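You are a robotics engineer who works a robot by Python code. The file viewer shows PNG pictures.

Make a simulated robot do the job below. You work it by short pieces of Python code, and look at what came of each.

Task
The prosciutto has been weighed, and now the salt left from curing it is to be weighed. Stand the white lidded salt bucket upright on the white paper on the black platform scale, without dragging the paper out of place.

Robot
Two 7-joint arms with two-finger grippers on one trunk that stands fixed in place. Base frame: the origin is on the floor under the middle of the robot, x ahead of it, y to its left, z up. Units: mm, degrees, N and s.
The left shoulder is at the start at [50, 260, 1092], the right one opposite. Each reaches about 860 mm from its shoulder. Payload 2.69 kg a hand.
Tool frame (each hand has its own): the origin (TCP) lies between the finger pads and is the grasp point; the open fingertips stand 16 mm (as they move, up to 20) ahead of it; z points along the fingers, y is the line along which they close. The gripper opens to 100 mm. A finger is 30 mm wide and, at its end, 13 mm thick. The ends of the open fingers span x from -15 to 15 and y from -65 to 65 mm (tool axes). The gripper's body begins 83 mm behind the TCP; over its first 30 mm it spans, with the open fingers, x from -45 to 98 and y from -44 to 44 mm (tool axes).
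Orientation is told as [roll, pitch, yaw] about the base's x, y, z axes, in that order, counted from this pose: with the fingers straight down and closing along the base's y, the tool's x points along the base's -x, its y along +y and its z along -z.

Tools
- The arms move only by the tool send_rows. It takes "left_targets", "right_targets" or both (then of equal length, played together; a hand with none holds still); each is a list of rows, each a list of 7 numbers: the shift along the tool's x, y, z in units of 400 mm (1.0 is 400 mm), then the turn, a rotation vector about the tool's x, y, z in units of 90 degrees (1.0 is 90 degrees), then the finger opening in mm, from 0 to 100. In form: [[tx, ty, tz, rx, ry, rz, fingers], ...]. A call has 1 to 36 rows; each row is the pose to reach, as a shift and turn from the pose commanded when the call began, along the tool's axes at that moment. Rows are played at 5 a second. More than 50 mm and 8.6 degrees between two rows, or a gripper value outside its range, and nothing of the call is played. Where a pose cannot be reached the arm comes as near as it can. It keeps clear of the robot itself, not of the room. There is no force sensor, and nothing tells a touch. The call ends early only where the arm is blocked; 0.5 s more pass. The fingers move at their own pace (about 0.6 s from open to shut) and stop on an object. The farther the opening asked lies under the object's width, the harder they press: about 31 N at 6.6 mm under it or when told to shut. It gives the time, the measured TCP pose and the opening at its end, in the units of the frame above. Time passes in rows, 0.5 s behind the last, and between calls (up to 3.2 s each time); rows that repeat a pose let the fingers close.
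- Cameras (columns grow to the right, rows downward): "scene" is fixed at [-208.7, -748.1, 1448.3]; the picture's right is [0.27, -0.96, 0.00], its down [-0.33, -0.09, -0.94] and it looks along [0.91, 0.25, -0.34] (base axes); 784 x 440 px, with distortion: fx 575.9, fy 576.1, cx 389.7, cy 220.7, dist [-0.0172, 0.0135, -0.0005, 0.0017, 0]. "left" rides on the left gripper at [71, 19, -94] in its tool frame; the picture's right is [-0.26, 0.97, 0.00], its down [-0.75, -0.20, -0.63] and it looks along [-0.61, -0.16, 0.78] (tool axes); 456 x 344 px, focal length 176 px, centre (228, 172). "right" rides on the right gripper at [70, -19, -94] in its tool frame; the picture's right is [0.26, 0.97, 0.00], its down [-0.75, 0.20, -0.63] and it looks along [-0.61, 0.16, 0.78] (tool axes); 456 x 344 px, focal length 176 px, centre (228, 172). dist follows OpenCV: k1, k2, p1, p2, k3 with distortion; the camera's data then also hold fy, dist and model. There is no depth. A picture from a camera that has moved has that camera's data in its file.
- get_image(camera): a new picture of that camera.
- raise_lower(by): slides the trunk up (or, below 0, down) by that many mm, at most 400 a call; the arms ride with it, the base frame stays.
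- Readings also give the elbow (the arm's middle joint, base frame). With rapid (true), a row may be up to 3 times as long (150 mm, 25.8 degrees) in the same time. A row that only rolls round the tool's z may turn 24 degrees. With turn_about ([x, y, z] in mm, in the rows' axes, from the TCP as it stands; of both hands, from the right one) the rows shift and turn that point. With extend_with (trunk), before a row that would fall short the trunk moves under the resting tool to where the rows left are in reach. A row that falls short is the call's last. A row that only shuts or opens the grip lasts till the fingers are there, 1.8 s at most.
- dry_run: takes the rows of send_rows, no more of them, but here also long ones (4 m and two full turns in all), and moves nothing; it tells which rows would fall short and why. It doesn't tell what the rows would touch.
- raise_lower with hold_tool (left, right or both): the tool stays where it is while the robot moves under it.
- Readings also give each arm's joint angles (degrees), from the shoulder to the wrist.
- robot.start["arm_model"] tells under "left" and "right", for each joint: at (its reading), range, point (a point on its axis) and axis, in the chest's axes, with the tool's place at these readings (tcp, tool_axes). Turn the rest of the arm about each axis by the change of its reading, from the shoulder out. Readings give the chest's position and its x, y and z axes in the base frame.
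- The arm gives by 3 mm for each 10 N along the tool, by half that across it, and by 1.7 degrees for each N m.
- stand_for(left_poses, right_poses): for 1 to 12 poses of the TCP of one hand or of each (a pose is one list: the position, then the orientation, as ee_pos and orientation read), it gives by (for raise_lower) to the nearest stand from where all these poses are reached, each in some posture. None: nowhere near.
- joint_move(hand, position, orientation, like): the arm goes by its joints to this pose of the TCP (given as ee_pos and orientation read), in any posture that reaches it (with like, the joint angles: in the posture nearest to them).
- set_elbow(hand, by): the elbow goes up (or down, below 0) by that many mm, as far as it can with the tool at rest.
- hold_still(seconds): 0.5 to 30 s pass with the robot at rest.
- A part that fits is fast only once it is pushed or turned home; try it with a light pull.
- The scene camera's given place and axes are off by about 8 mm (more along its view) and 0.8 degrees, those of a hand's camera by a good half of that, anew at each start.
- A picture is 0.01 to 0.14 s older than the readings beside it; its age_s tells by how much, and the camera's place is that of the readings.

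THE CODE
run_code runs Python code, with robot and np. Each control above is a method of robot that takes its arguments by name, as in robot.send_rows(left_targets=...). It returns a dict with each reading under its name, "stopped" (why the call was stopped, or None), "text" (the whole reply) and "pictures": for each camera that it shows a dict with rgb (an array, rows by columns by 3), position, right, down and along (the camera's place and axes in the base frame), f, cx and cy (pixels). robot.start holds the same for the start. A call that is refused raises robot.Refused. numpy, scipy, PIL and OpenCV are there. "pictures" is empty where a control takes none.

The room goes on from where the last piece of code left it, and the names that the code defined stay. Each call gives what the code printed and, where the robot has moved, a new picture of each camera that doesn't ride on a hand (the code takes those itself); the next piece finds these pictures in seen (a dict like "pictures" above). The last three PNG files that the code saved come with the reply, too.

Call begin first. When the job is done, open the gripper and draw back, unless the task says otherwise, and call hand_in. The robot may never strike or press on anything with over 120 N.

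Request:
begin()

```text
The code runs in /workdir/runs/start0.
clock: 0.0
left_ee_pos: [373.2, -48.2, 1264.9]
left_orientation: [0.1, -0.1, 0.0]
left_opening: 100.1
left_joint angles: [134.2, -3.3, -80.7, 58.9, -52.1, 115.2, -105.3]
left_elbow: [282.2, 219.9, 1324.1]
right_ee_pos: [292.2, -336.2, 1290.1]
right_orientation: [0.0, -0.2, 0.0]
right_opening: 99.9
right_joint angles: [4.6, 137.6, 36.4, 92.9, -33.0, 115.2, -148.5]
right_elbow: [45.8, -471.8, 1340.8]
trunk travel left (down, up): [-150.0, 173.0]
chest position: [0.1, -0.6, 1090.9]
chest axes: [[1.0, -0.0002, 0.0], [0.0002, 1.0, 0.0], [0.0, 0.0, 1.0]]
at 0 s; pictures: scene
```

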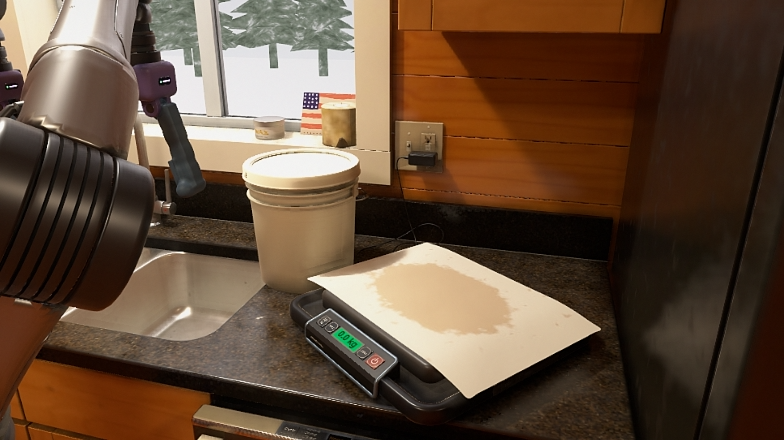

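```python
import json
from PIL import Image
print({k:(v if k!='pictures' else list(v.keys())) for k,v in robot.start.items()})
def save(p,name,s=2):
    im=Image.fromarray(p['rgb']); im=im.resize((im.width*s,im.height*s),Image.LANCZOS); im.save(name)
P={}
for c in ['scene','left','right']:
    r=robot.get_image(camera=c); p=r['pictures'][c]; P[c]=p
    print(c,{k:v for k,v in p.items() if k!='rgb'})
    save(p,c+'.png')
```

```text
{'stopped': None, 'text': 'clock: 0.0\nleft_ee_pos: [373.2, -48.2, 1264.9]\nleft_orientation: [0.1, -0.1, 0.0]\nleft_opening: 100.1\nleft_joint angles: [134.2, -3.3, -80.7, 58.9, -52.1, 115.2, -105.3]\nleft_elbow: [282.2, 219.9, 1324.1]\nright_ee_pos: [292.2, -336.2, 1290.1]\nright_orientation: [0.0, -0.2, 0.0]\nright_opening: 99.9\nright_joint angles: [4.6, 137.6, 36.4, 92.9, -33.0, 115.2, -148.5]\nright_elbow: [45.8, -471.8, 1340.8]\ntrunk travel left (down, up): [-150.0, 173.0]\nchest position: [0.1, -0.6, 1090.9]\nchest axes: [[1.0, -0.0002, 0.0], [0.0002, 1.0, 0.0], [0.0, 0.0, 1.0]]', 'clock': 0.0, 'left_ee_pos': [373.2, -48.2, 1264.9], 'left_orientation': [0.1, -0.1, 0.0], 'left_opening': 100.1, 'left_joint angles': [134.2, -3.3, -80.7, 58.9, -52.1, 115.2, -105.3], 'left_elbow': [282.2, 219.9, 1324.1], 'right_ee_pos': [292.2, -336.2, 1290.1], 'right_orientation': [0.0, -0.2, 0.0], 'right_opening': 99.9, 'right_joint angles': [4.6, 137.6, 36.4, 92.9, -33.0, 115.2, -148.5], 'right_elbow': [45.8, -471.8, 1340.8], 'trunk travel left (down, up)': [-150.0, 173.0], 'chest position': [0.1, -0.6, 1090.9], 'chest axes': [[1.0, -0.0002, 0.0], [0.0002, 1.0, 0.0], [0.0, 0.0, 1.0]], 'pictures': ['scene', 'right', 'left'], 'arm_model': {'left': {'at': [134.23, -3.26, -80.71, 58.88, -52.08, 115.16, -105.31], 'range': [[-66.0, 170.0], [-23.0, 147.0], [-147.0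, 147.0], [2.0, 144.0], [-164.0, 164.0], [-115.0, 115.0], [-172.0, 172.0]], 'point': [[50.0, 191.4, 0.0], [50.0, 260.0, 0.0], [120.8, 254.4, 68.9], [283.0, 221.5, 231.4], [321.3, 141.3, 286.1], [373.3, -48.6, 378.6], [373.3, -48.6, 323.6]], 'axis': [[0.0, -1.0, 0.0], [-0.6976, 0.0, 0.7165], [-0.7153, 0.0569, -0.6965], [0.6818, -0.1612, -0.7135], [-0.2388, 0.8729, -0.4254], [0.9645, 0.2641, 0.0006], [-0.0007, 0.0001, 1.0]], 'slides': [False, False, False, False, False, False, False], 'tcp': [373.4, -48.6, 173.6], 'tool_axes': [[-1.0, -0.0001, -0.0007], [-0.0001, 1.0, -0.0001], [0.0007, -0.0001, -1.0]]}, 'right': {'at': [4.6, 137.59, 36.43, 92.95, -33.02, 115.16, -148.51], 'range': [[-66.0, 170.0], [-23.0, 147.0], [-147.0, 147.0], [2.0, 144.0], [-164.0, 164.0], [-115.0, 115.0], [-172.0, 172.0]], 'point': [[50.0, -191.4, 0.0], [50.0, -260.0, 0.0], [44.1, -326.8, 72.9], [45.9, -473.8, 252.1], [124.5, -438.4, 310.9], [292.5, -335.6, 403.4], [292.5, -335.6, 348.4]], 'axis': [[0.0, -1.0, 0.0], [-0.9968, 0.0, -0.0801], [-0.0592, -0.6744, 0.736], [-0.6354, 0.5941, 0.4933], [0.772, 0.4725, 0.4252], [-0.5221, 0.8529, 0.0002], [-0.0001, 0.0002, -1.0]], 'slides': [False, False, False, False, False, False, False], 'tcp': [292.5, -335.6, 198.4], 'tool_axes': [[-1.0, 0.0002, 0.0001], [0.0002, 1.0, 0.0002], [-0.0001, 0.0002, -1.0]]}}}
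scene {'position': array([-208.7, -748.1, 1448.3]), 'right': array([ 0.2666, -0.9638,  0.    ]), 'down': array([-0.3281, -0.0908, -0.9403]), 'along': array([ 0.9062,  0.2507, -0.3404]), 'f': 575.9, 'cx': 389.7, 'cy': 220.7, 'fy': 576.1, 'dist': array([-0.0172,  0.0135, -0.0005,  0.0017,  0.    ]), 'model': 'radial', 'age_s': 0.032}
left {'position': array([ 302.3,  -30.9, 1359.9]), 'right': array([2.568e-01, 9.664e-01, 4.000e-04]), 'down': array([ 0.7487, -0.1992,  0.6323]), 'along': array([ 0.6112, -0.1621, -0.7747]), 'f': 176.1, 'cx': 228.0, 'cy': 172.0, 'age_s': 0.039}
right {'position': array([ 221.4, -354.5, 1384.4]), 'right': array([-2.593e-01,  9.658e-01,  1.000e-04]), 'down': array([0.7497, 0.2013, 0.6304]), 'along': array([ 0.6088,  0.1636, -0.7763]), 'f': 176.1, 'cx': 228.0, 'cy': 172.0, 'age_s': 0.024}
at 0 s; pictures: scene.png, left.png, right.png
```

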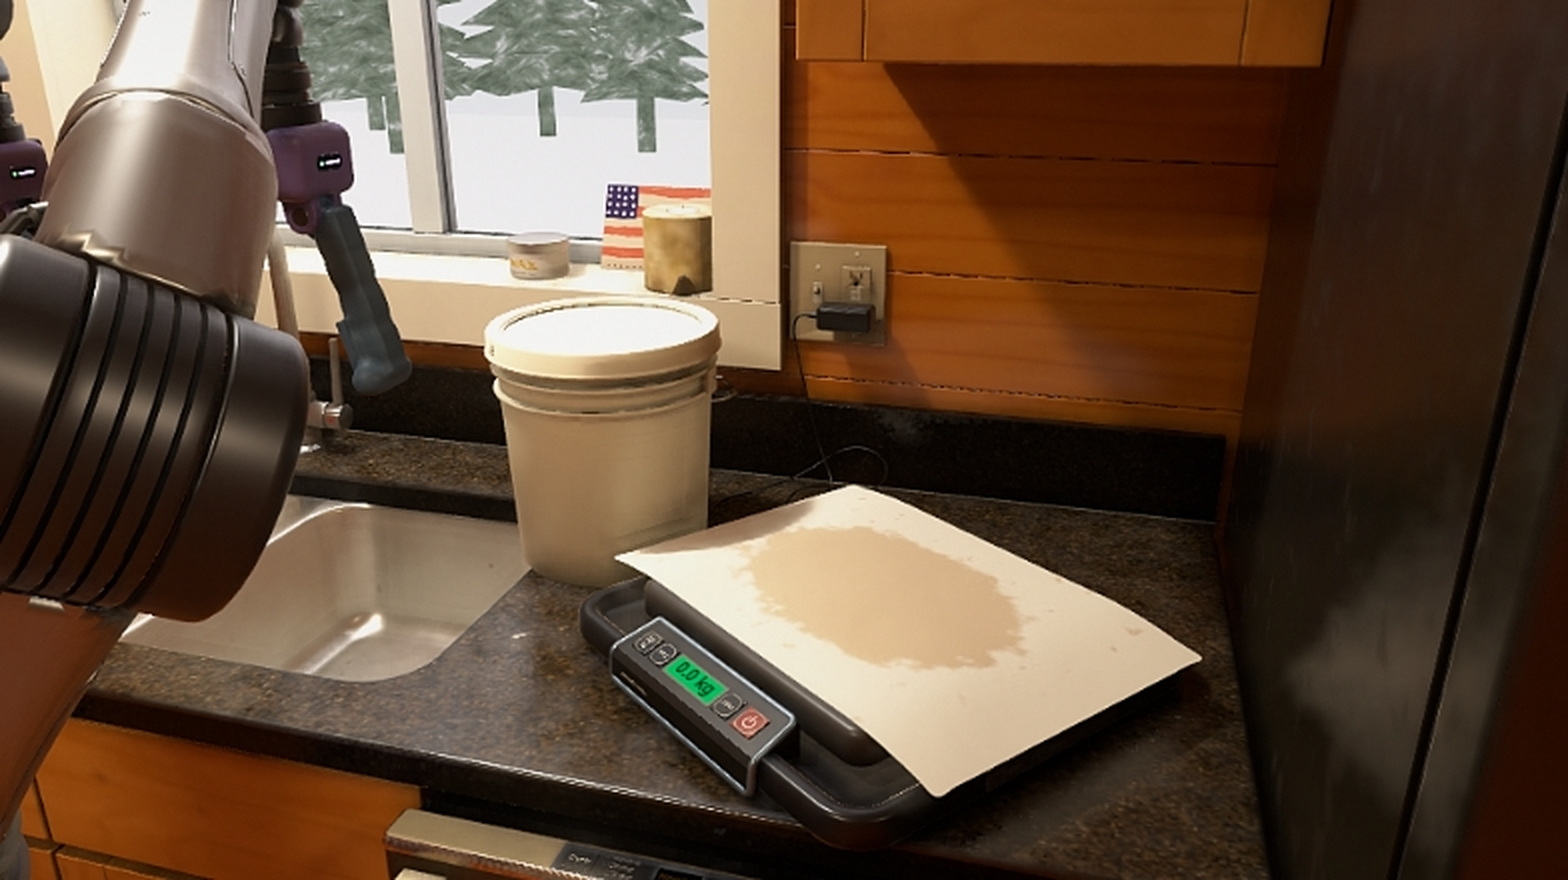

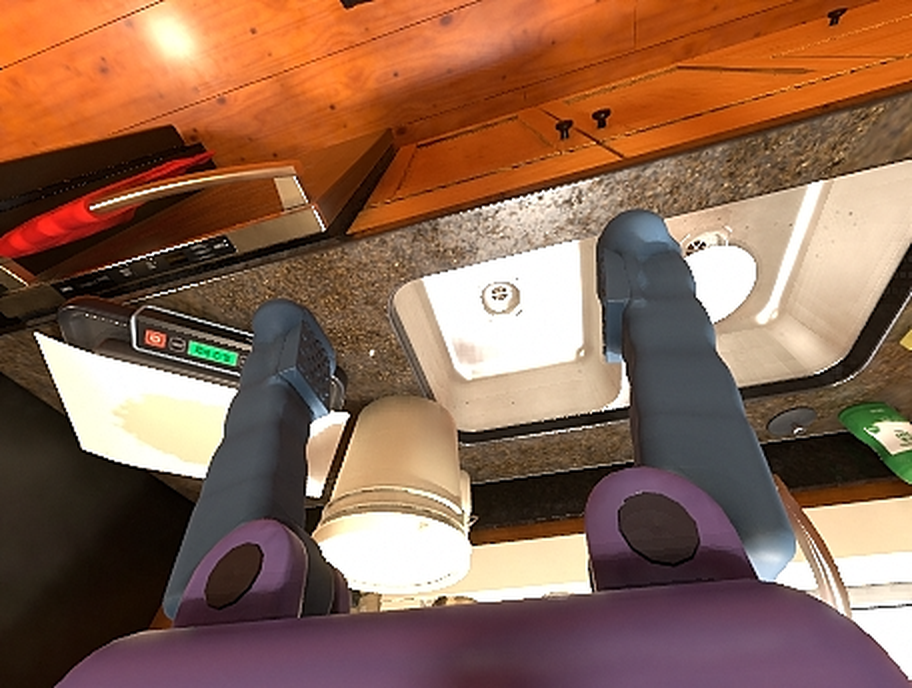

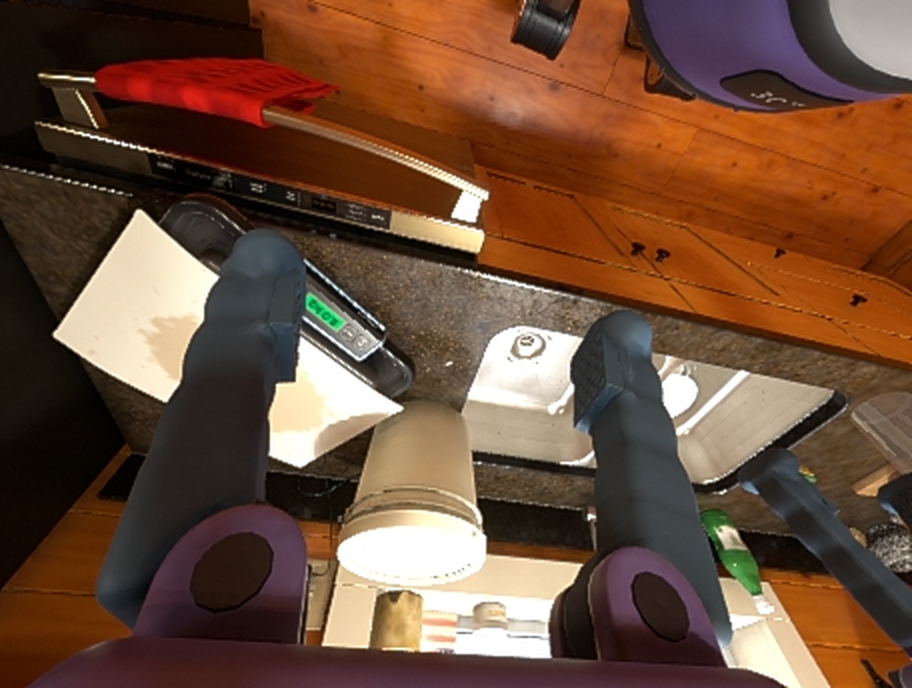

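```python
import cv2
from scipy.spatial.transform import Rotation as Rot
def ray(p,u,v):
    if 'dist' in p:
        K=np.array([[p['f'],0,p['cx']],[0,p['fy'],p['cy']],[0,0,1]])
        x,y=cv2.undistortPoints(np.array([[[u,v]]],float),K,np.array(p['dist']))[0,0]
    else:
        x=(u-p['cx'])/p['f'];y=(v-p['cy'])/p['f']
    d=x*p['right']+y*p['down']+p['along']
    return np.array(p['position'],float),d/np.linalg.norm(d)
def proj(p,X):
    X=np.atleast_2d(np.array(X,float))-p['position']
    c=np.stack([X@p['right'],X@p['down'],X@p['along']],1)
    if 'dist' in p:
        K=np.array([[p['f'],0,p['cx']],[0,p['fy'],p['cy']],[0,0,1]])
        return cv2.projectPoints(c,np.zeros(3),np.zeros(3),K,np.array(p['dist']))[0][:,0]
    return np.stack([c[:,0]/c[:,2]*p['f']+p['cx'],c[:,1]/c[:,2]*p['f']+p['cy']],1)
def tri(*obs):
    A=np.zeros((3,3));b=np.zeros(3);rs=[]
    for p,u,v in obs:
        o,d=ray(p,u,v);M=np.eye(3)-np.outer(d,d);A+=M;b+=M@o;rs.append((o,M))
    X=np.linalg.solve(A,b)
    return X.round(1),[round(float(np.linalg.norm(M@(X-o))),1) for o,M in rs]
def onz(p,u,v,z):
    o,d=ray(p,u,v);return (o+d*(z-o[2])/d[2]).round(1)
def crop(p,box,name,s=6):
    im=Image.fromarray(p['rgb']).crop(box); im=im.resize((im.width*s,im.height*s),Image.BICUBIC); im.save(name)
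S,L,R=P['scene'],P['left'],P['right']
print('paper corners')
print(tri((S,307.5,278.5),(R,201.5,204),(L,174.5,206)))
print(tri((S,427,242.5),(R,150,233)))
print(tri((S,600.5,329),(R,26.5,167.5)))
print(tri((S,468.5,398.5),(R,69.5,104.5),(L,17,166)))
print('white spot',tri((S,259.5,317.5),(R,224.5,182),(L,186,176.5)))
print('lid',tri((S,301,163),(R,206,276),(L,197,277)))
crop(S,(225,130,385,310),'a.png',6)
crop(R,(150,180,270,310),'b.png',7)
crop(L,(140,180,260,310),'c.png',7)
```

```text
paper corners
(array([ 711.4, -325.8,  968.9]), [4.0, 5.8, 3.0])
(array([ 982.7, -505.5,  954.6]), [2.0, 2.0])
(array([ 697.9, -863.9,  954. ]), [3.5, 3.5])
(array([ 443.1, -677.9,  964.7]), [4.3, 6.6, 4.2])
white spot (array([ 634.6, -260.9,  917.3]), [3.1, 4.6, 2.0])
lid (array([ 837.2, -267.3, 1155.5]), [7.1, 4.7, 5.5])
at 0 s; pictures: a.png, b.png, c.png
```

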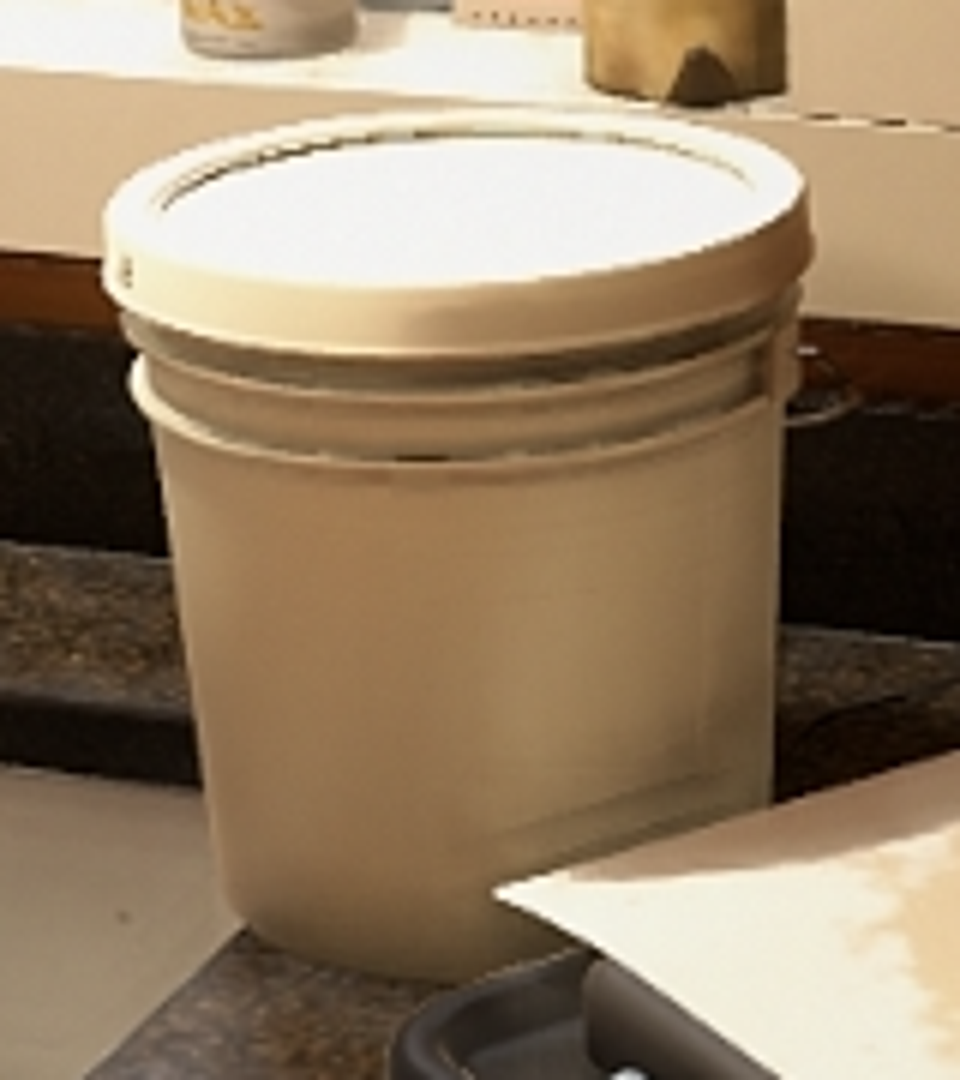

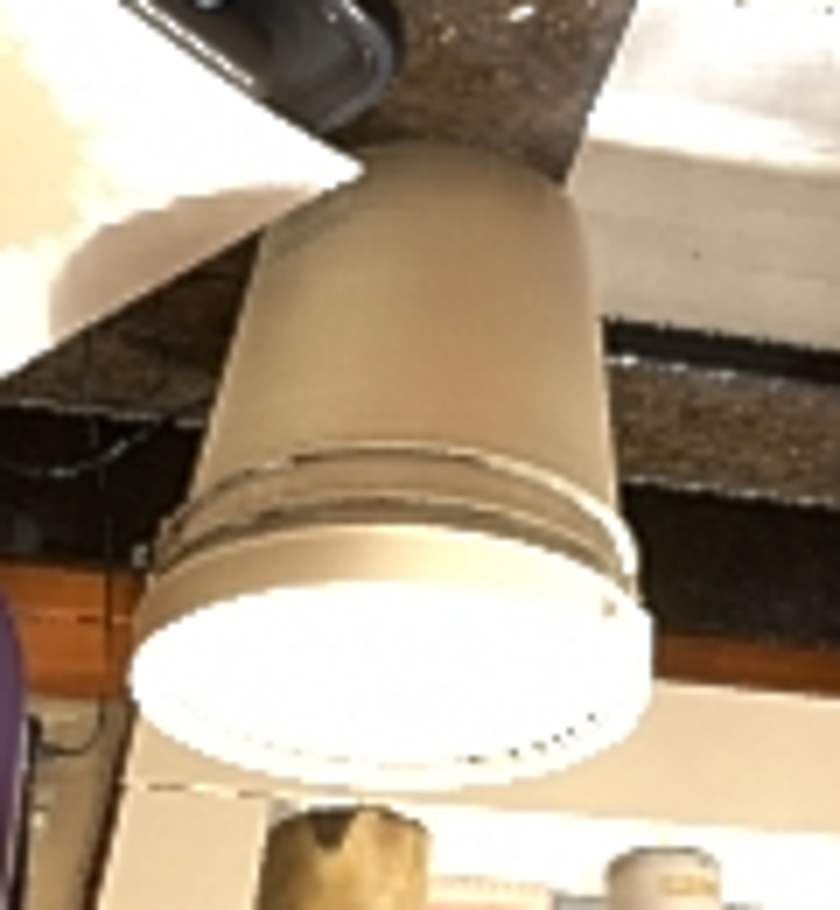

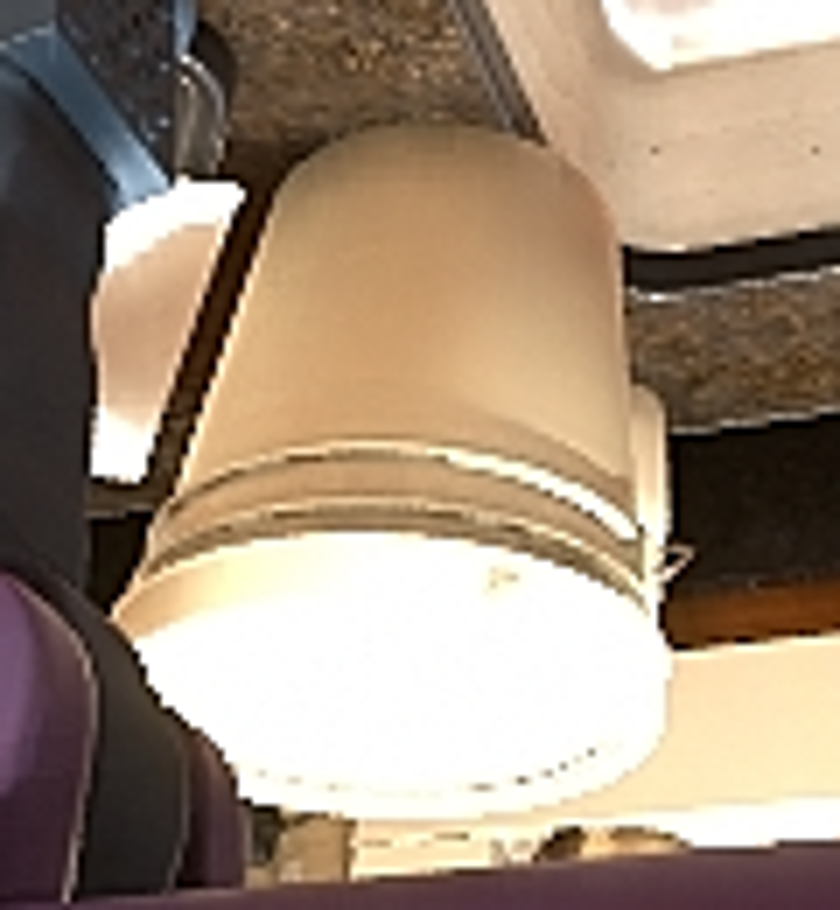

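```python
from scipy.optimize import least_squares
R0=np.diag([-1.,1,-1])
def o2R(o): return Rot.from_euler('xyz',o,degrees=True).as_matrix()@R0
def R2o(Rm): return Rot.from_matrix(Rm@R0.T).as_euler('xyz',degrees=True)
AM=robot.start['arm_model']
ST=dict(robot.start)
def upd(r):
    for k,v in r.items():
        if k not in('pictures',): ST[k]=v
    return r
def fk(h,q,chest=None,pts=False):
    m=AM[h]; Rm=np.eye(3);t=np.zeros(3);PP=[]
    for i in range(7):
        p=np.array(m['point'][i]);a=np.array(m['axis'][i]);a=a/np.linalg.norm(a)
        PP.append(Rm@p+t)
        Ri=Rot.from_rotvec(a*np.radians(q[i]-m['at'][i])).as_matrix()
        t=t+Rm@(p-Ri@p);Rm=Rm@Ri
    c=np.array(ST['chest position'] if chest is None else chest)
    pos=Rm@np.array(m['tcp'])+t+c; RR=Rm@np.array(m['tool_axes']).T
    if pts: return pos,RR,np.array(PP)+c
    return pos,RR
def ik(h,pos,RR,q0,chest=None,w=0.002):
    rg=np.array(AM[h]['range']);q0=np.clip(q0,rg[:,0]+1,rg[:,1]-1)
    def f(q):
        p,Rm=fk(h,q,chest)
        return np.r_[p-pos,Rot.from_matrix(Rm@RR.T).as_rotvec()*200,w*(q-q0)]
    s=least_squares(f,q0,bounds=(rg[:,0],rg[:,1]))
    return s.x.round(1),round(float(np.linalg.norm(s.fun[:6])),1)
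def frame(z,x):
    z=np.array(z,float);z/=np.linalg.norm(z);x=np.array(x,float);x-=z*(x@z);x/=np.linalg.norm(x)
    return np.stack([x,np.cross(z,x),z],1)
print(fk('right',ST['right_joint angles']))
print(fk('right',[0,0,0,0,0,0,0],pts=True))
print(fk('left',[0,0,0,0,0,0,0],pts=True))
# surroundings
print('candle base',tri((S,339,146),(R,199,297)))
print('tin',tri((S,269,128),(R,245,308)))
print('outlet',tri((S,422,159),(R,158,290)))
print('sill corner',tri((S,390,184),(R,168,279)))
for nm,u,v in [('counter back right',607,260),('counter front a',45,350),('counter front b',350,412),('fridge foot',633,438),('sink corner',195,340),('sink r',263,287),('faucet base',153,224)]:
    print(nm,onz(S,u,v,915))
```

```text
(array([ 292.5712467 , -336.36433547, 1289.42965093]), array([[-9.99999226e-01,  1.05584249e-03, -6.94592193e-04],
       [ 1.05550360e-03,  9.99999349e-01,  5.16843578e-04],
       [ 6.95097429e-04,  5.16130042e-04, -9.99999650e-01]]))
(array([  49.92892102, -260.613863  ,  235.92693499]), array([[-1.00000001e+00, -2.67890607e-05, -1.83329392e-04],
       [-2.67755672e-05,  1.00000004e+00,  3.54786251e-05],
       [ 1.83288442e-04,  3.55035374e-05, -1.00000001e+00]]), array([[  50.1       , -192.        , 1090.9       ],
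       [  50.1       , -260.6       , 1090.9       ],
       [  50.04823572, -260.6058353 ,  991.8471995 ],
       [  70.03727842, -260.53471846,  760.92445676],
       [  49.97461606, -260.63225031,  658.52308926],
       [  49.9504437 , -260.60339273,  440.92692986],
       [  49.94141363, -260.5891882 ,  385.92693244]]))
(array([ 50.31345496, 259.37629723, 235.91232202]), array([[-1.00000022e+00, -1.51573521e-04,  1.88084774e-04],
       [-1.51527629e-04,  9.99999990e-01, -1.28041097e-04],
       [-1.88075371e-04, -1.27999576e-04, -1.00000022e+00]]), array([[  50.1       ,  190.8       , 1090.9       ],
       [  50.1       ,  259.4       , 1090.9       ],
       [  50.08413605,  259.42706783,  991.94946177],
       [  70.1648644 ,  259.45201662,  760.87747358],
       [  50.17861792,  259.42601936,  658.4491119 ],
       [  50.26442979,  259.35186366,  440.91233998],
       [  50.29024302,  259.38050365,  385.9123535 ]]))
candle base (array([1145.6, -239.5, 1128.1]), [0.5, 0.5])
tin (array([1235.1,    2.5, 1139.3]), [7.2, 7.2])
outlet (array([1272.9, -428.4, 1077.4]), [0.5, 0.5])
sill corner (array([1113. , -386.3, 1064.2]), [15.2, 15.2])
counter back right [1088.6 -905.3  915. ]
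counter front a [438.3  34.6 915. ]
counter front b [ 426.7 -513.7  915. ]
fridge foot [ 476.6 -894.8  915. ]
sink corner [ 535.1 -191.7  915. ]
sink r [ 753.2 -210.1  915. ]
faucet base [1015.8  251.2  915. ]
at 0 s; pictures: none, as the robot has not moved
```

```python
CMD={}
def meas(h): return np.array(ST[h+'_ee_pos'],float),o2R(ST[h+'_orientation'])
def sync(h): CMD[h]=meas(h)
OPEN={'left':100.,'right':100.}
sync('left');sync('right')
def mkrows(h,wps,step=30,astep=6):
    # wps: list of (pos,R,opening) absolute
    p0,Rs=CMD[h];pp,Rp,op=p0,Rs,OPEN[h];rows=[];ab=[]
    for pos,RR,o in wps:
        pos=pp if pos is None else np.array(pos,float);RR=Rp if RR is None else RR;o=op if o is None else o
        rv=Rot.from_matrix(Rp.T@RR).as_rotvec()
        n=int(max(1,np.ceil(np.linalg.norm(pos-pp)/step),np.ceil(np.degrees(np.linalg.norm(rv))/astep)))
        for i in range(1,n+1):
            s=i/n;ab.append((pp+(pos-pp)*s,Rp@Rot.from_rotvec(rv*s).as_matrix(),op+(o-op)*s))
        pp,Rp,op=pos,RR,o
    return ab
def rel(h,ab):
    p0,Rs=CMD[h]
    return [[float(x) for x in np.r_[Rs.T@(p-p0)/400,Rot.from_matrix(Rs.T@RR).as_rotvec()/(np.pi/2),o]] for p,RR,o in ab]
def show(h):
    print(h,'pos',ST[h+'_ee_pos'],'ori',ST[h+'_orientation'],'open',ST[h+'_opening'],'q',ST[h+'_joint angles'],'elbow',ST[h+'_elbow'],'chest z',ST['chest position'][2])
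def move(h,wps,step=30,astep=6,**kw):
    ab=mkrows(h,wps,step,astep)
    for i in range(0,len(ab),36):
        ch=ab[i:i+36]
        r=upd(robot.send_rows(**{h+'_targets':rel(h,ch)},**kw))
        CMD[h]=(ch[-1][0],ch[-1][1]);OPEN[h]=ch[-1][2]
        if r['stopped']:
            print('STOPPED',r['text']);sync(h);break
    p,Rm=meas(h)
    print('err',(p-CMD[h][0]).round(1),'rot',np.degrees(Rot.from_matrix(Rm@CMD[h][1].T).as_rotvec()).round(1));show(h)
    return r
def dry(h,wps,step=50,astep=8):
    ab=mkrows(h,wps,step,astep)
    if len(ab)>36: ab=[ab[int(i)] for i in np.linspace(0,len(ab)-1,36)]
    r=robot.dry_run(**{h+'_targets':rel(h,ab)});print(r['text']);return r
def pic(c,name=None,s=2):
    p=robot.get_image(camera=c)['pictures'][c]
    save(p,name or c+'.png',s);return p
def dirv(az,el): 
    a,e=np.radians([az,el]);return np.array([np.cos(a)*np.cos(e),np.sin(a)*np.cos(e),np.sin(e)])
rng=np.random.default_rng(0)
def iks(h,pos,RR,n=12,chest=None):
    rg=np.array(AM[h]['range']);out=[]
    for i in range(n):
        q,e=ik(h,np.array(pos,float),RR,rng.uniform(rg[:,0],rg[:,1]),chest)
        if e<2: out.append(q);print(q,'elbow',fk(h,q,chest,True)[2][3].round())
    return out
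for nm,pos,RR in [('cam top',(560,-400,1300),frame(dirv(10,-10),(0,0,1))),('cam right',(560,-450,1280),frame(dirv(0,-20),(0,-1,0)))]:
    print(nm,R2o(RR).round(1));iks('right',pos,RR,8);dry('right',[(pos,RR,None)])
```

```text
cam top [   0.   80. -170.]
[  6.1 139.8   0.4 103.8 147.9  -5.9 172. ] elbow [  43. -474. 1344.]
[  71.6   50.9  -10.1  103.8 -123.1   80.4   14.1] elbow [ 256. -514. 1043.]
[ -36.9  106.    72.3  103.8 -100.6   45.    29.7] elbow [ 121. -573. 1175.]
[  6.1 142.7  -2.  103.8   1.3   5.  -39.2] elbow [  42. -461. 1354.]
every row is in reach
cam right [-70.   0.  90.]
[ 74.9  50.6 -11.   99.3  50.6 -92.3 -75.9] elbow [ 260. -513. 1054.]
[  4.7 147.   -5.5  99.3 -35.5  13.9  92.2] elbow [  47. -442. 1367.]
[ 122.6   73.4  -82.    99.3 -105.9   64.5  118.8] elbow [ 144. -571. 1154.]
[-13.4 112.1  42.8  99.3 -94.8  49.1 122.2] elbow [  96. -561. 1220.]
[138.8 -23.  101.5  99.3 113.3  74.5   8.5] elbow [ 258. -150. 1323.]
right hand would fall short: row 6, 7, 8, 9, 10, 11, 12, 13, 14 (row 6: joint 6, 7 at its end (1 is at the shoulder); short by 21.0 mm and 8.0 degrees; another posture of the arm reaches the last pose; with extend_with the robot looks for a place from which the rows are in reach)
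at 0 s; pictures: scene
```

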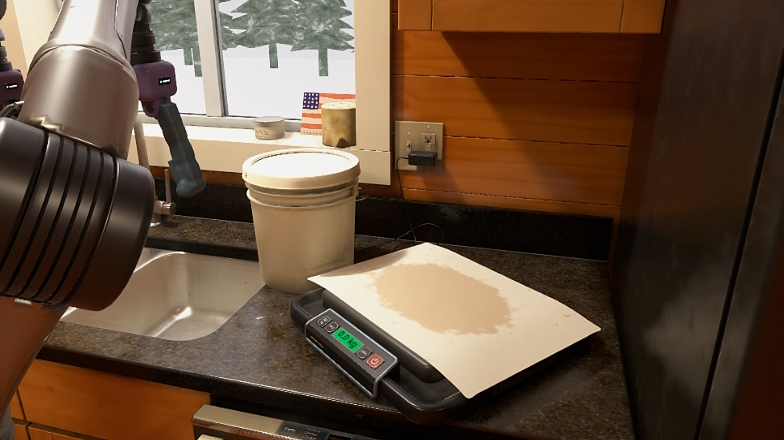

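```python
wp=[((560,-400,1300),frame(dirv(10,-10),(0,0,1)),None)]
for p,RR,o in mkrows('right',wp)[::4]: print(p.round(),(p-205*RR[:,2]).round(),(p+RR@[90,-19,-94]).round())
r=move('right',wp)
R1=pic('right')
```

```text
[ 301. -338. 1290.] [ 301. -352. 1495.] [ 210. -356. 1383.]
[ 338. -347. 1292.] [ 330. -413. 1486.] [ 244. -360. 1383.]
[ 375. -356. 1293.] [ 343. -465. 1464.] [ 280. -363. 1384.]
[ 412. -365. 1295.] [ 345. -500. 1433.] [ 318. -366. 1386.]
[ 449. -374. 1296.] [ 340. -513. 1400.] [ 357. -370. 1390.]
[ 486. -382. 1297.] [ 337. -504. 1369.] [ 398. -376. 1395.]
[ 523. -391. 1299.] [ 343. -476. 1346.] [ 440. -384. 1400.]
[ 560. -400. 1300.] [ 361. -435. 1336.] [ 481. -395. 1405.]
err [ 0.1  1.  -0.6] rot [ 0.1 -0.1  0.2]
right pos [560.1, -399.0, 1299.4] ori [-0.7, 80.1, -170.5] open 99.9 q [6.0, 142.6, -2.0, 103.9, 3.5, 4.9, -41.5] elbow [38.4, -460.9, 1354.5] chest z 1091.0
at 6 s; pictures: scene, right.png
```

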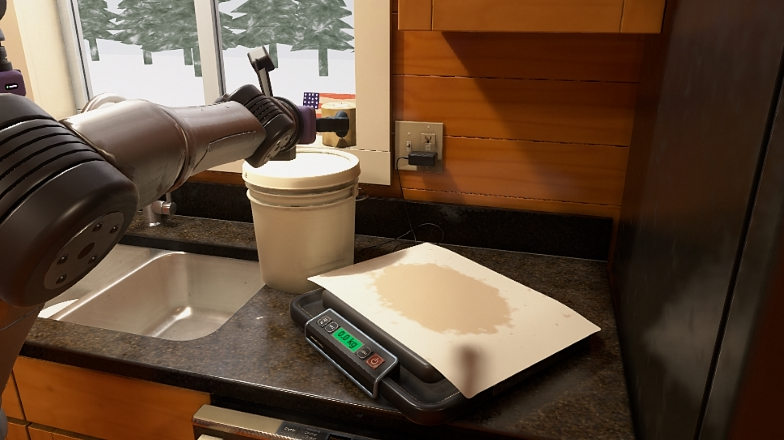

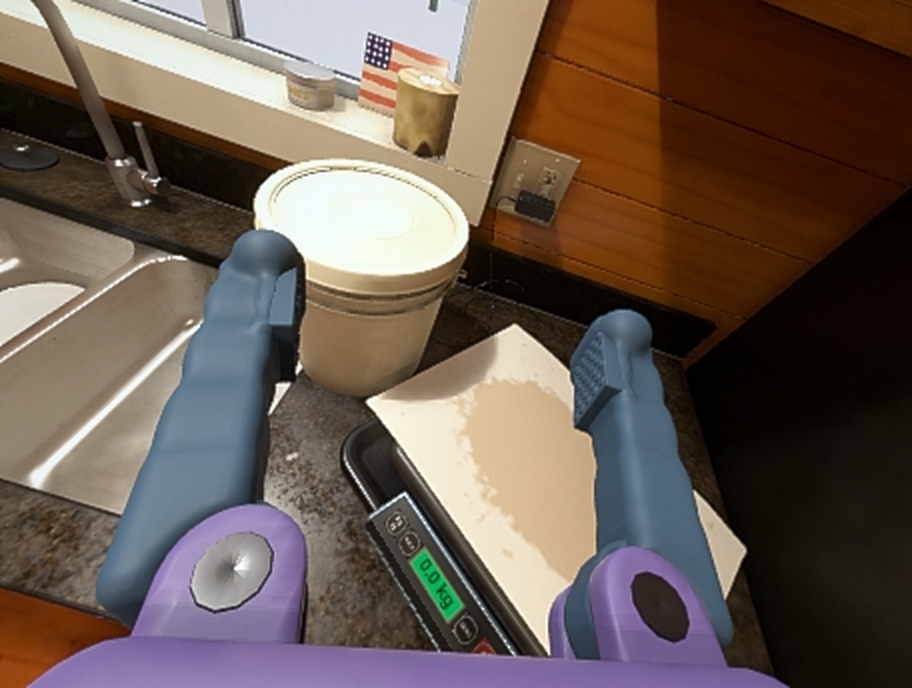

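```python
wp=[((700,-490,1250),frame(dirv(10,-10),(0,-1,1)),None),((810,-520,1210),frame(dirv(8,-8),(0,-1,0.5)),None)]
d=dry('right',wp)
if 'every row' in d['text']:
    r=move('right',wp[:1]);R2=pic('right','r2.png')
    r=move('right',wp[1:]);R3=pic('right','r3.png')
```

```text
every row is in reach
err [-0.7  1.  -0.1] rot [-0.1  0.2  0.2]
right pos [699.3, -489.0, 1249.9] ori [-75.9, 43.3, 110.0] open 99.9 q [-28.7, 136.1, 14.3, 69.2, 21.3, 15.9, -22.6] elbow [181.5, -485.6, 1293.8] chest z 1091.0
err [ 0.1 -0.3 -2.2] rot [0.2 0.1 0.1]
right pos [810.1, -520.3, 1207.8] ori [-81.1, 25.2, 101.9] open 99.9 q [-65.2, 146.7, 34.3, 22.7, 19.6, 29.9, -0.9] elbow [312.7, -432.7, 1196.4] chest z 1091.2
at 10 s; pictures: scene, r2.png, r3.png
```

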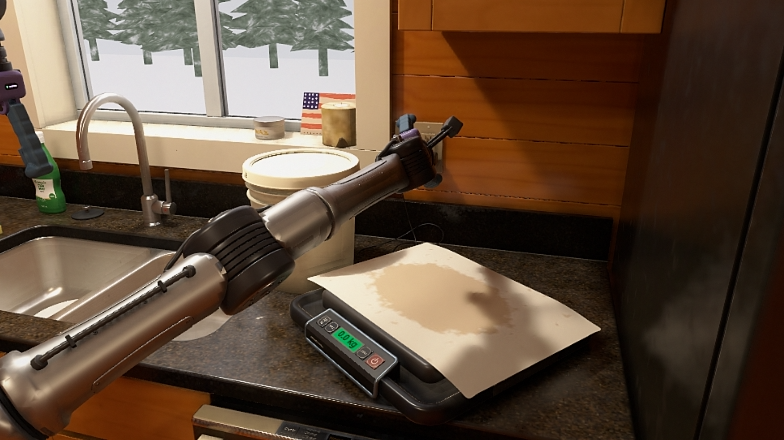

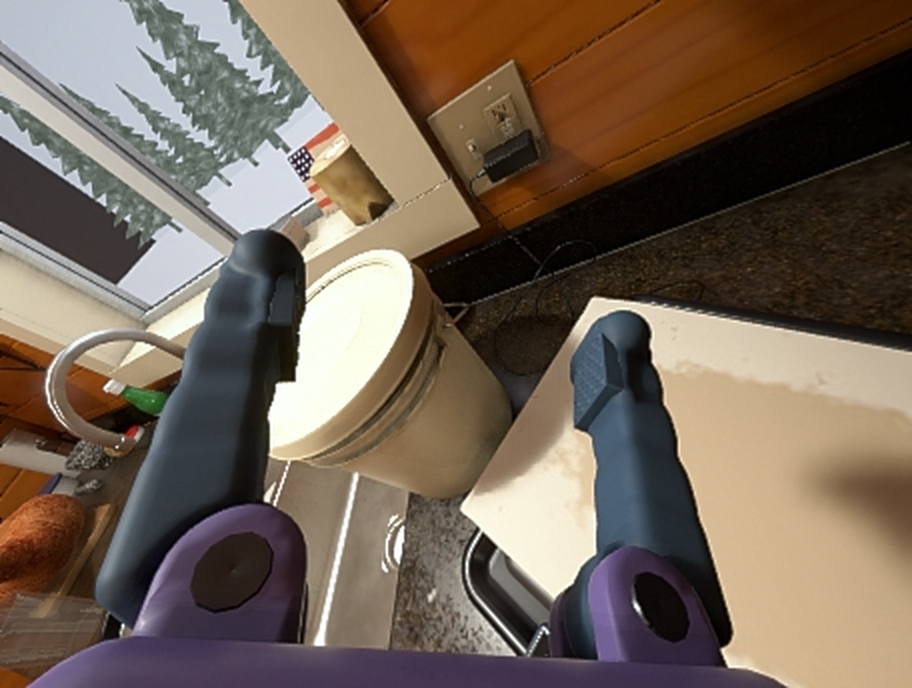

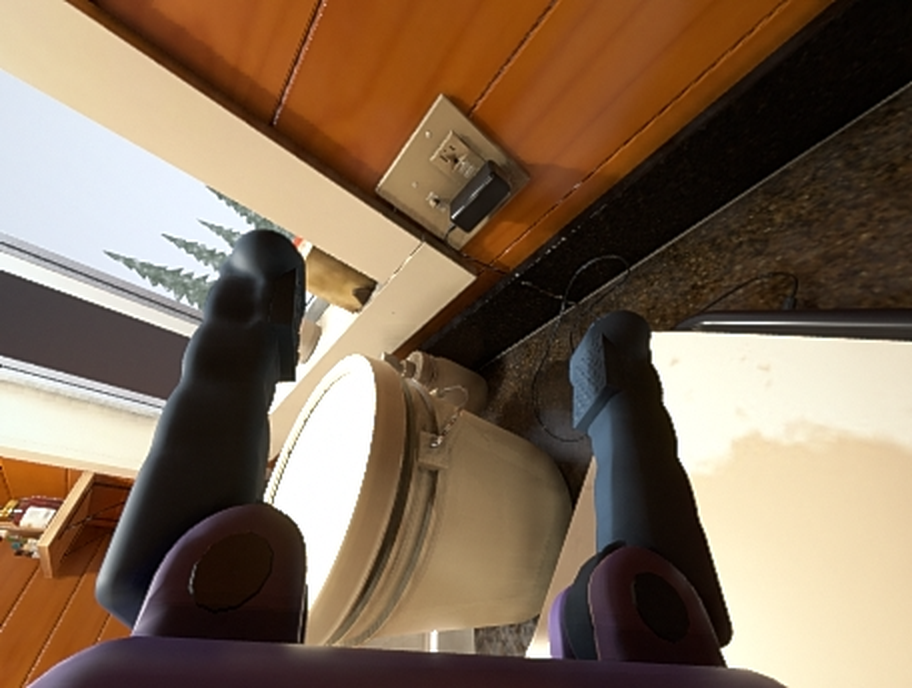

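```python
crop(R3,(160,155,280,275),'a.png',8)
wp=[((845,-470,1130),frame(dirv(-3,0),(0,-1,0.15)),None)]
d=dry('right',wp)
if 'every row' in d['text']:
    r=move('right',wp);R4=pic('right','r4.png')
    crop(R4,(150,150,310,310),'b.png',6)
```

```text
right hand would fall short: row 3 (row 3: joint 1, 2 at its end (1 is at the shoulder); short by 23.0 mm and 5.0 degrees; another posture of the arm reaches the last pose; with extend_with the robot looks for a place from which the rows are in reach)
at 10 s; pictures: scene, a.png
```

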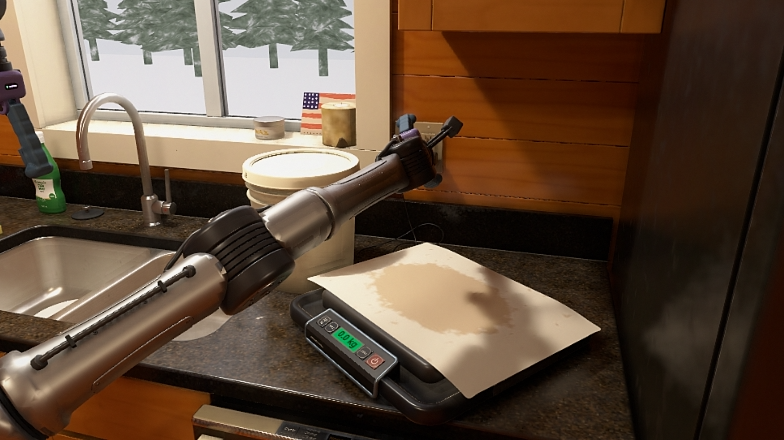

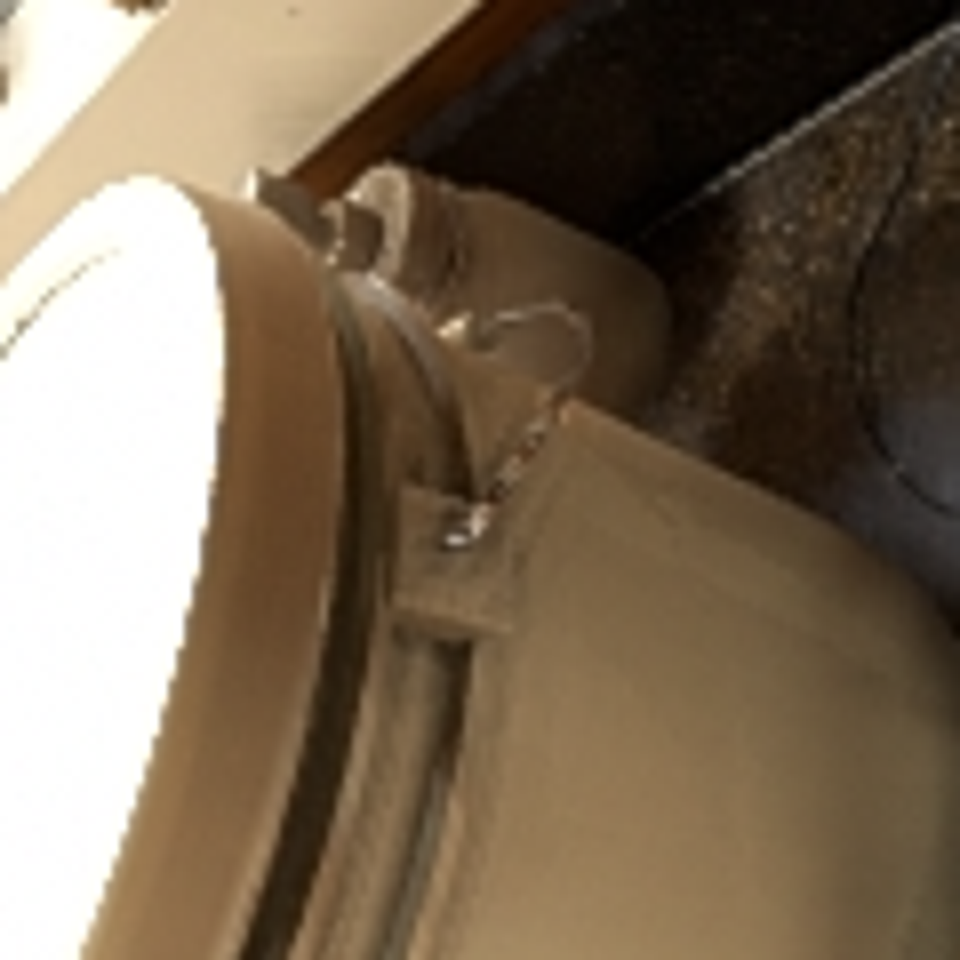

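```python
RR=frame(dirv(5,-5),(0,-1,0.6))
r=move('right',[((660,-500,1260),RR,None)])
iks('right',(660,-500,1260),RR,12)
print('ear',tri((R3,216.5,222.5),(R2,220,164.5),(R1,230,138)))
crop(R2,(170,115,270,215),'a.png',9)
crop(R1,(170,80,270,180),'b.png',9)
```

```text
err [1.6 0.5 0.9] rot [ 0.1  0.4 -0.1]
right pos [661.6, -499.5, 1260.9] ori [-83.8, 30.4, 98.1] open 99.9 q [-18.6, 129.5, 12.7, 82.0, 11.3, 3.6, -3.9] elbow [136.1, -511.2, 1287.5] chest z 1091.1
[100.1  -8.   70.4  82.3 -15.2 -85.  172. ] elbow [ 373. -233. 1155.]
[-17.7 131.8   9.1  82.3  50.5   4.8 -40.4] elbow [ 137. -505. 1297.]
[ 153.5   61.3 -147.    82.3  -80.7   11.8   74.9] elbow [ 140. -545. 1234.]
[100.8  -8.2  71.3  82.3 164.   84.8  -8.7] elbow [ 372. -232. 1159.]
[  77.5    9.3   36.    82.3 -164.    84.8   21.4] elbow [ 370. -325. 1037.]
[141.2  -1.6 126.6  82.3 -55.1 -59.5 135.6] elbow [ 266. -268. 1341.]
[ -63.7  109.7   87.9   82.3   79.6  -29.6 -105.6] elbow [ 167. -565. 1148.]
[136.1  -4.9 119.3  82.3 -50.2 -64.4 139.9] elbow [ 286. -250. 1322.]
[ 122.3   70.1 -100.2   82.3  -98.7   27.6   75.2] elbow [ 163. -564. 1158.]
[153.5  11.6 147.   82.3 110.9  43.  -55.5] elbow [ 209. -338. 1371.]
[-46.2 111.2  64.   82.3 -94.9  23.2  76.4] elbow [ 155. -562. 1179.]
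[  71.2   20.    23.    82.3 -151.3   79.9   33.2] elbow [ 347. -381. 1009.]
ear (array([ 839.5, -388.7, 1115.7]), [2.6, 4.5, 2.5])
at 12 s; pictures: scene, a.png, b.png
```

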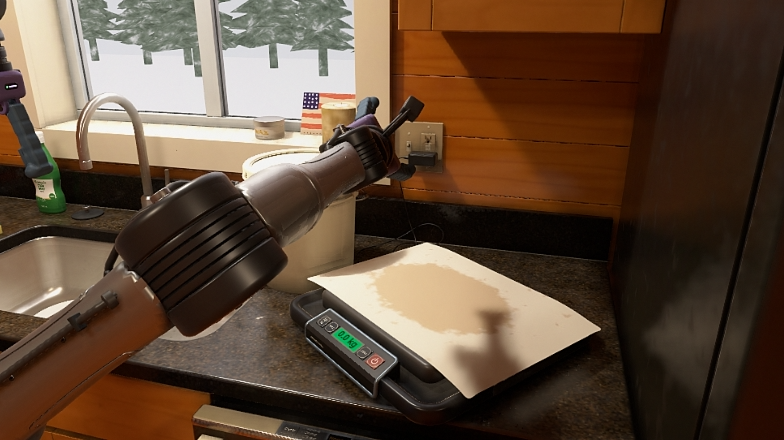

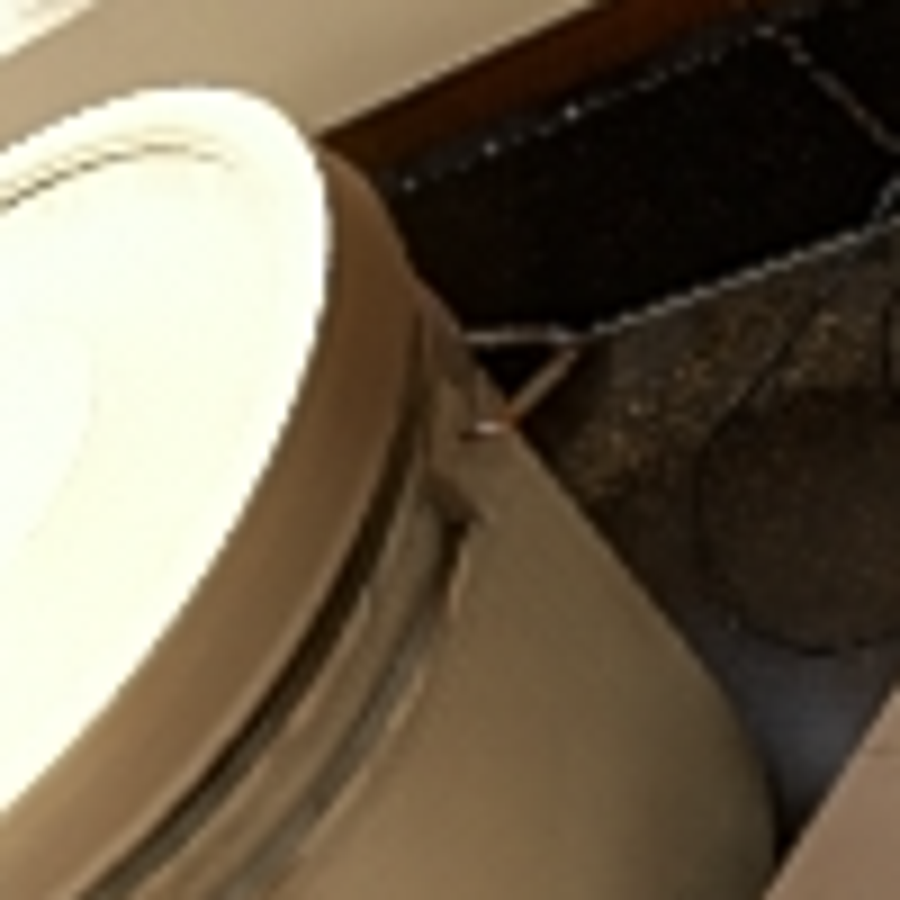

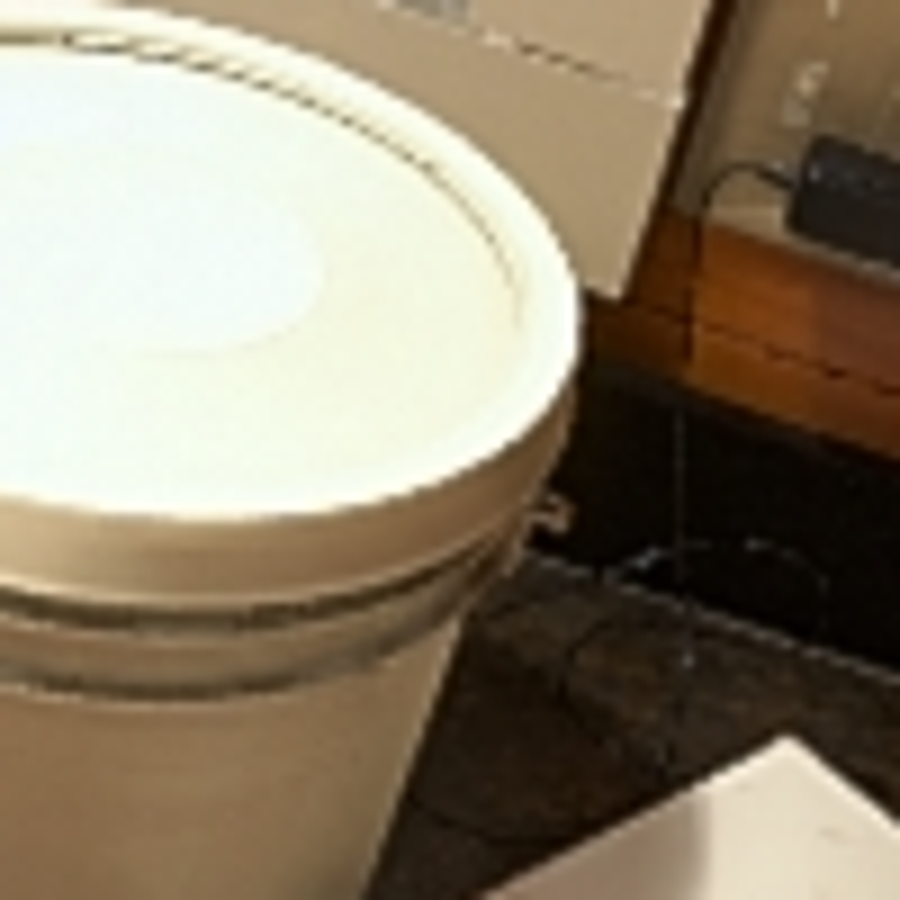

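```python
RR=frame(dirv(0,0),(0,-1,0.6))
r=move('right',[((560,-490,1280),RR,None)])
q,e=ik('right',np.array([560,-490,1280.]),RR,np.array([100,65,-60,100,-100,50,60.]))
print(q,e,fk('right',q,None,True)[2][3])
q0=np.array(ST['right_joint angles'])
for s in np.linspace(0,1,6): print(fk('right',q0+(q-q0)*s)[0].round(), fk('right',q0+(q-q0)*s,None,True)[2][[3,5]].round().tolist())
```

```text
err [ 0.3 -2.   0.1] rot [-0.   0.3 -0.1]
right pos [560.3, -492.0, 1280.1] ori [-89.6, 31.0, 90.1] open 99.9 q [9.3, 128.1, -5.9, 105.1, 11.3, -9.5, -4.3] elbow [35.5, -521.0, 1295.6] chest z 1091.2
[  94.3   83.4  -60.2  105.4 -120.6   40.2   92.9] 0.0 [ 104.42126862 -586.38698328 1105.13205619]
[ 561. -492. 1279.] [[37.0, -522.0, 1294.0], [356.0, -491.0, 1280.0]]
[ 520. -519. 1288.] [[-2.0, -552.0, 1239.0], [317.0, -540.0, 1274.0]]
[ 504. -526. 1267.] [[-9.0, -573.0, 1180.0], [302.0, -563.0, 1255.0]]
[ 512. -518. 1242.] [[12.0, -587.0, 1131.0], [312.0, -561.0, 1243.0]]
[ 537. -504. 1240.] [[55.0, -591.0, 1103.0], [334.0, -535.0, 1250.0]]
[ 560. -490. 1281.] [[104.0, -586.0, 1105.0], [355.0, -490.0, 1280.0]]
at 13 s; pictures: scene
```

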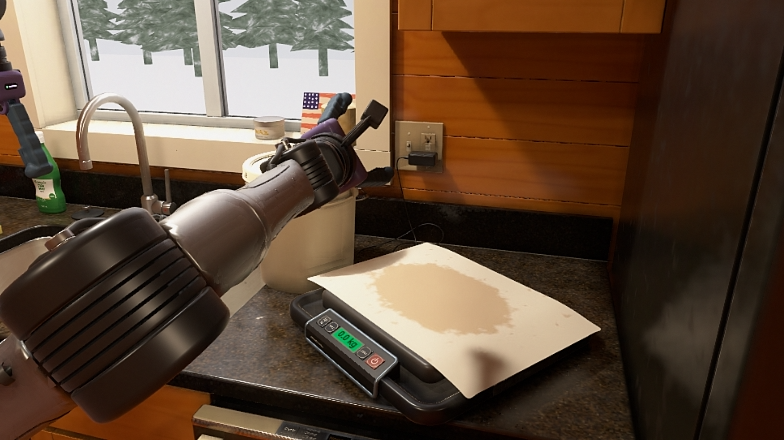

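```python
r=upd(robot.joint_move(hand='right',position=[560,-490,1280],orientation=[float(x) for x in R2o(RR)],like=[float(x) for x in q]));print(r['stopped']);sync('right');show('right')
wp=[((760,-490,1200),frame(dirv(0,0),(0,-1,0.3)),None),((850,-480,1120),frame(dirv(-5,0),(0,-1,0.1)),None)]
d=dry('right',wp)
if 'every row' in d['text']:
    r=move('right',wp);R4=pic('right','r4.png')
    crop(R4,(150,150,310,310),'b.png',6)
```

```text
None
right pos [560.3, -489.9, 1279.5] ori [-90.0, 31.0, 89.8] open 99.9 q [8.3, 133.4, -9.5, 105.4, -19.0, -10.4, 30.6] elbow [36.5, -500.0, 1314.0] chest z 1091.3
right hand would fall short: row 8 (row 8: joint 1, 2 at its end (1 is at the shoulder); short by 21.0 mm and 2.0 degrees; another posture of the arm reaches the last pose; with extend_with the robot looks for a place from which the rows are in reach)
at 14 s; pictures: scene
```

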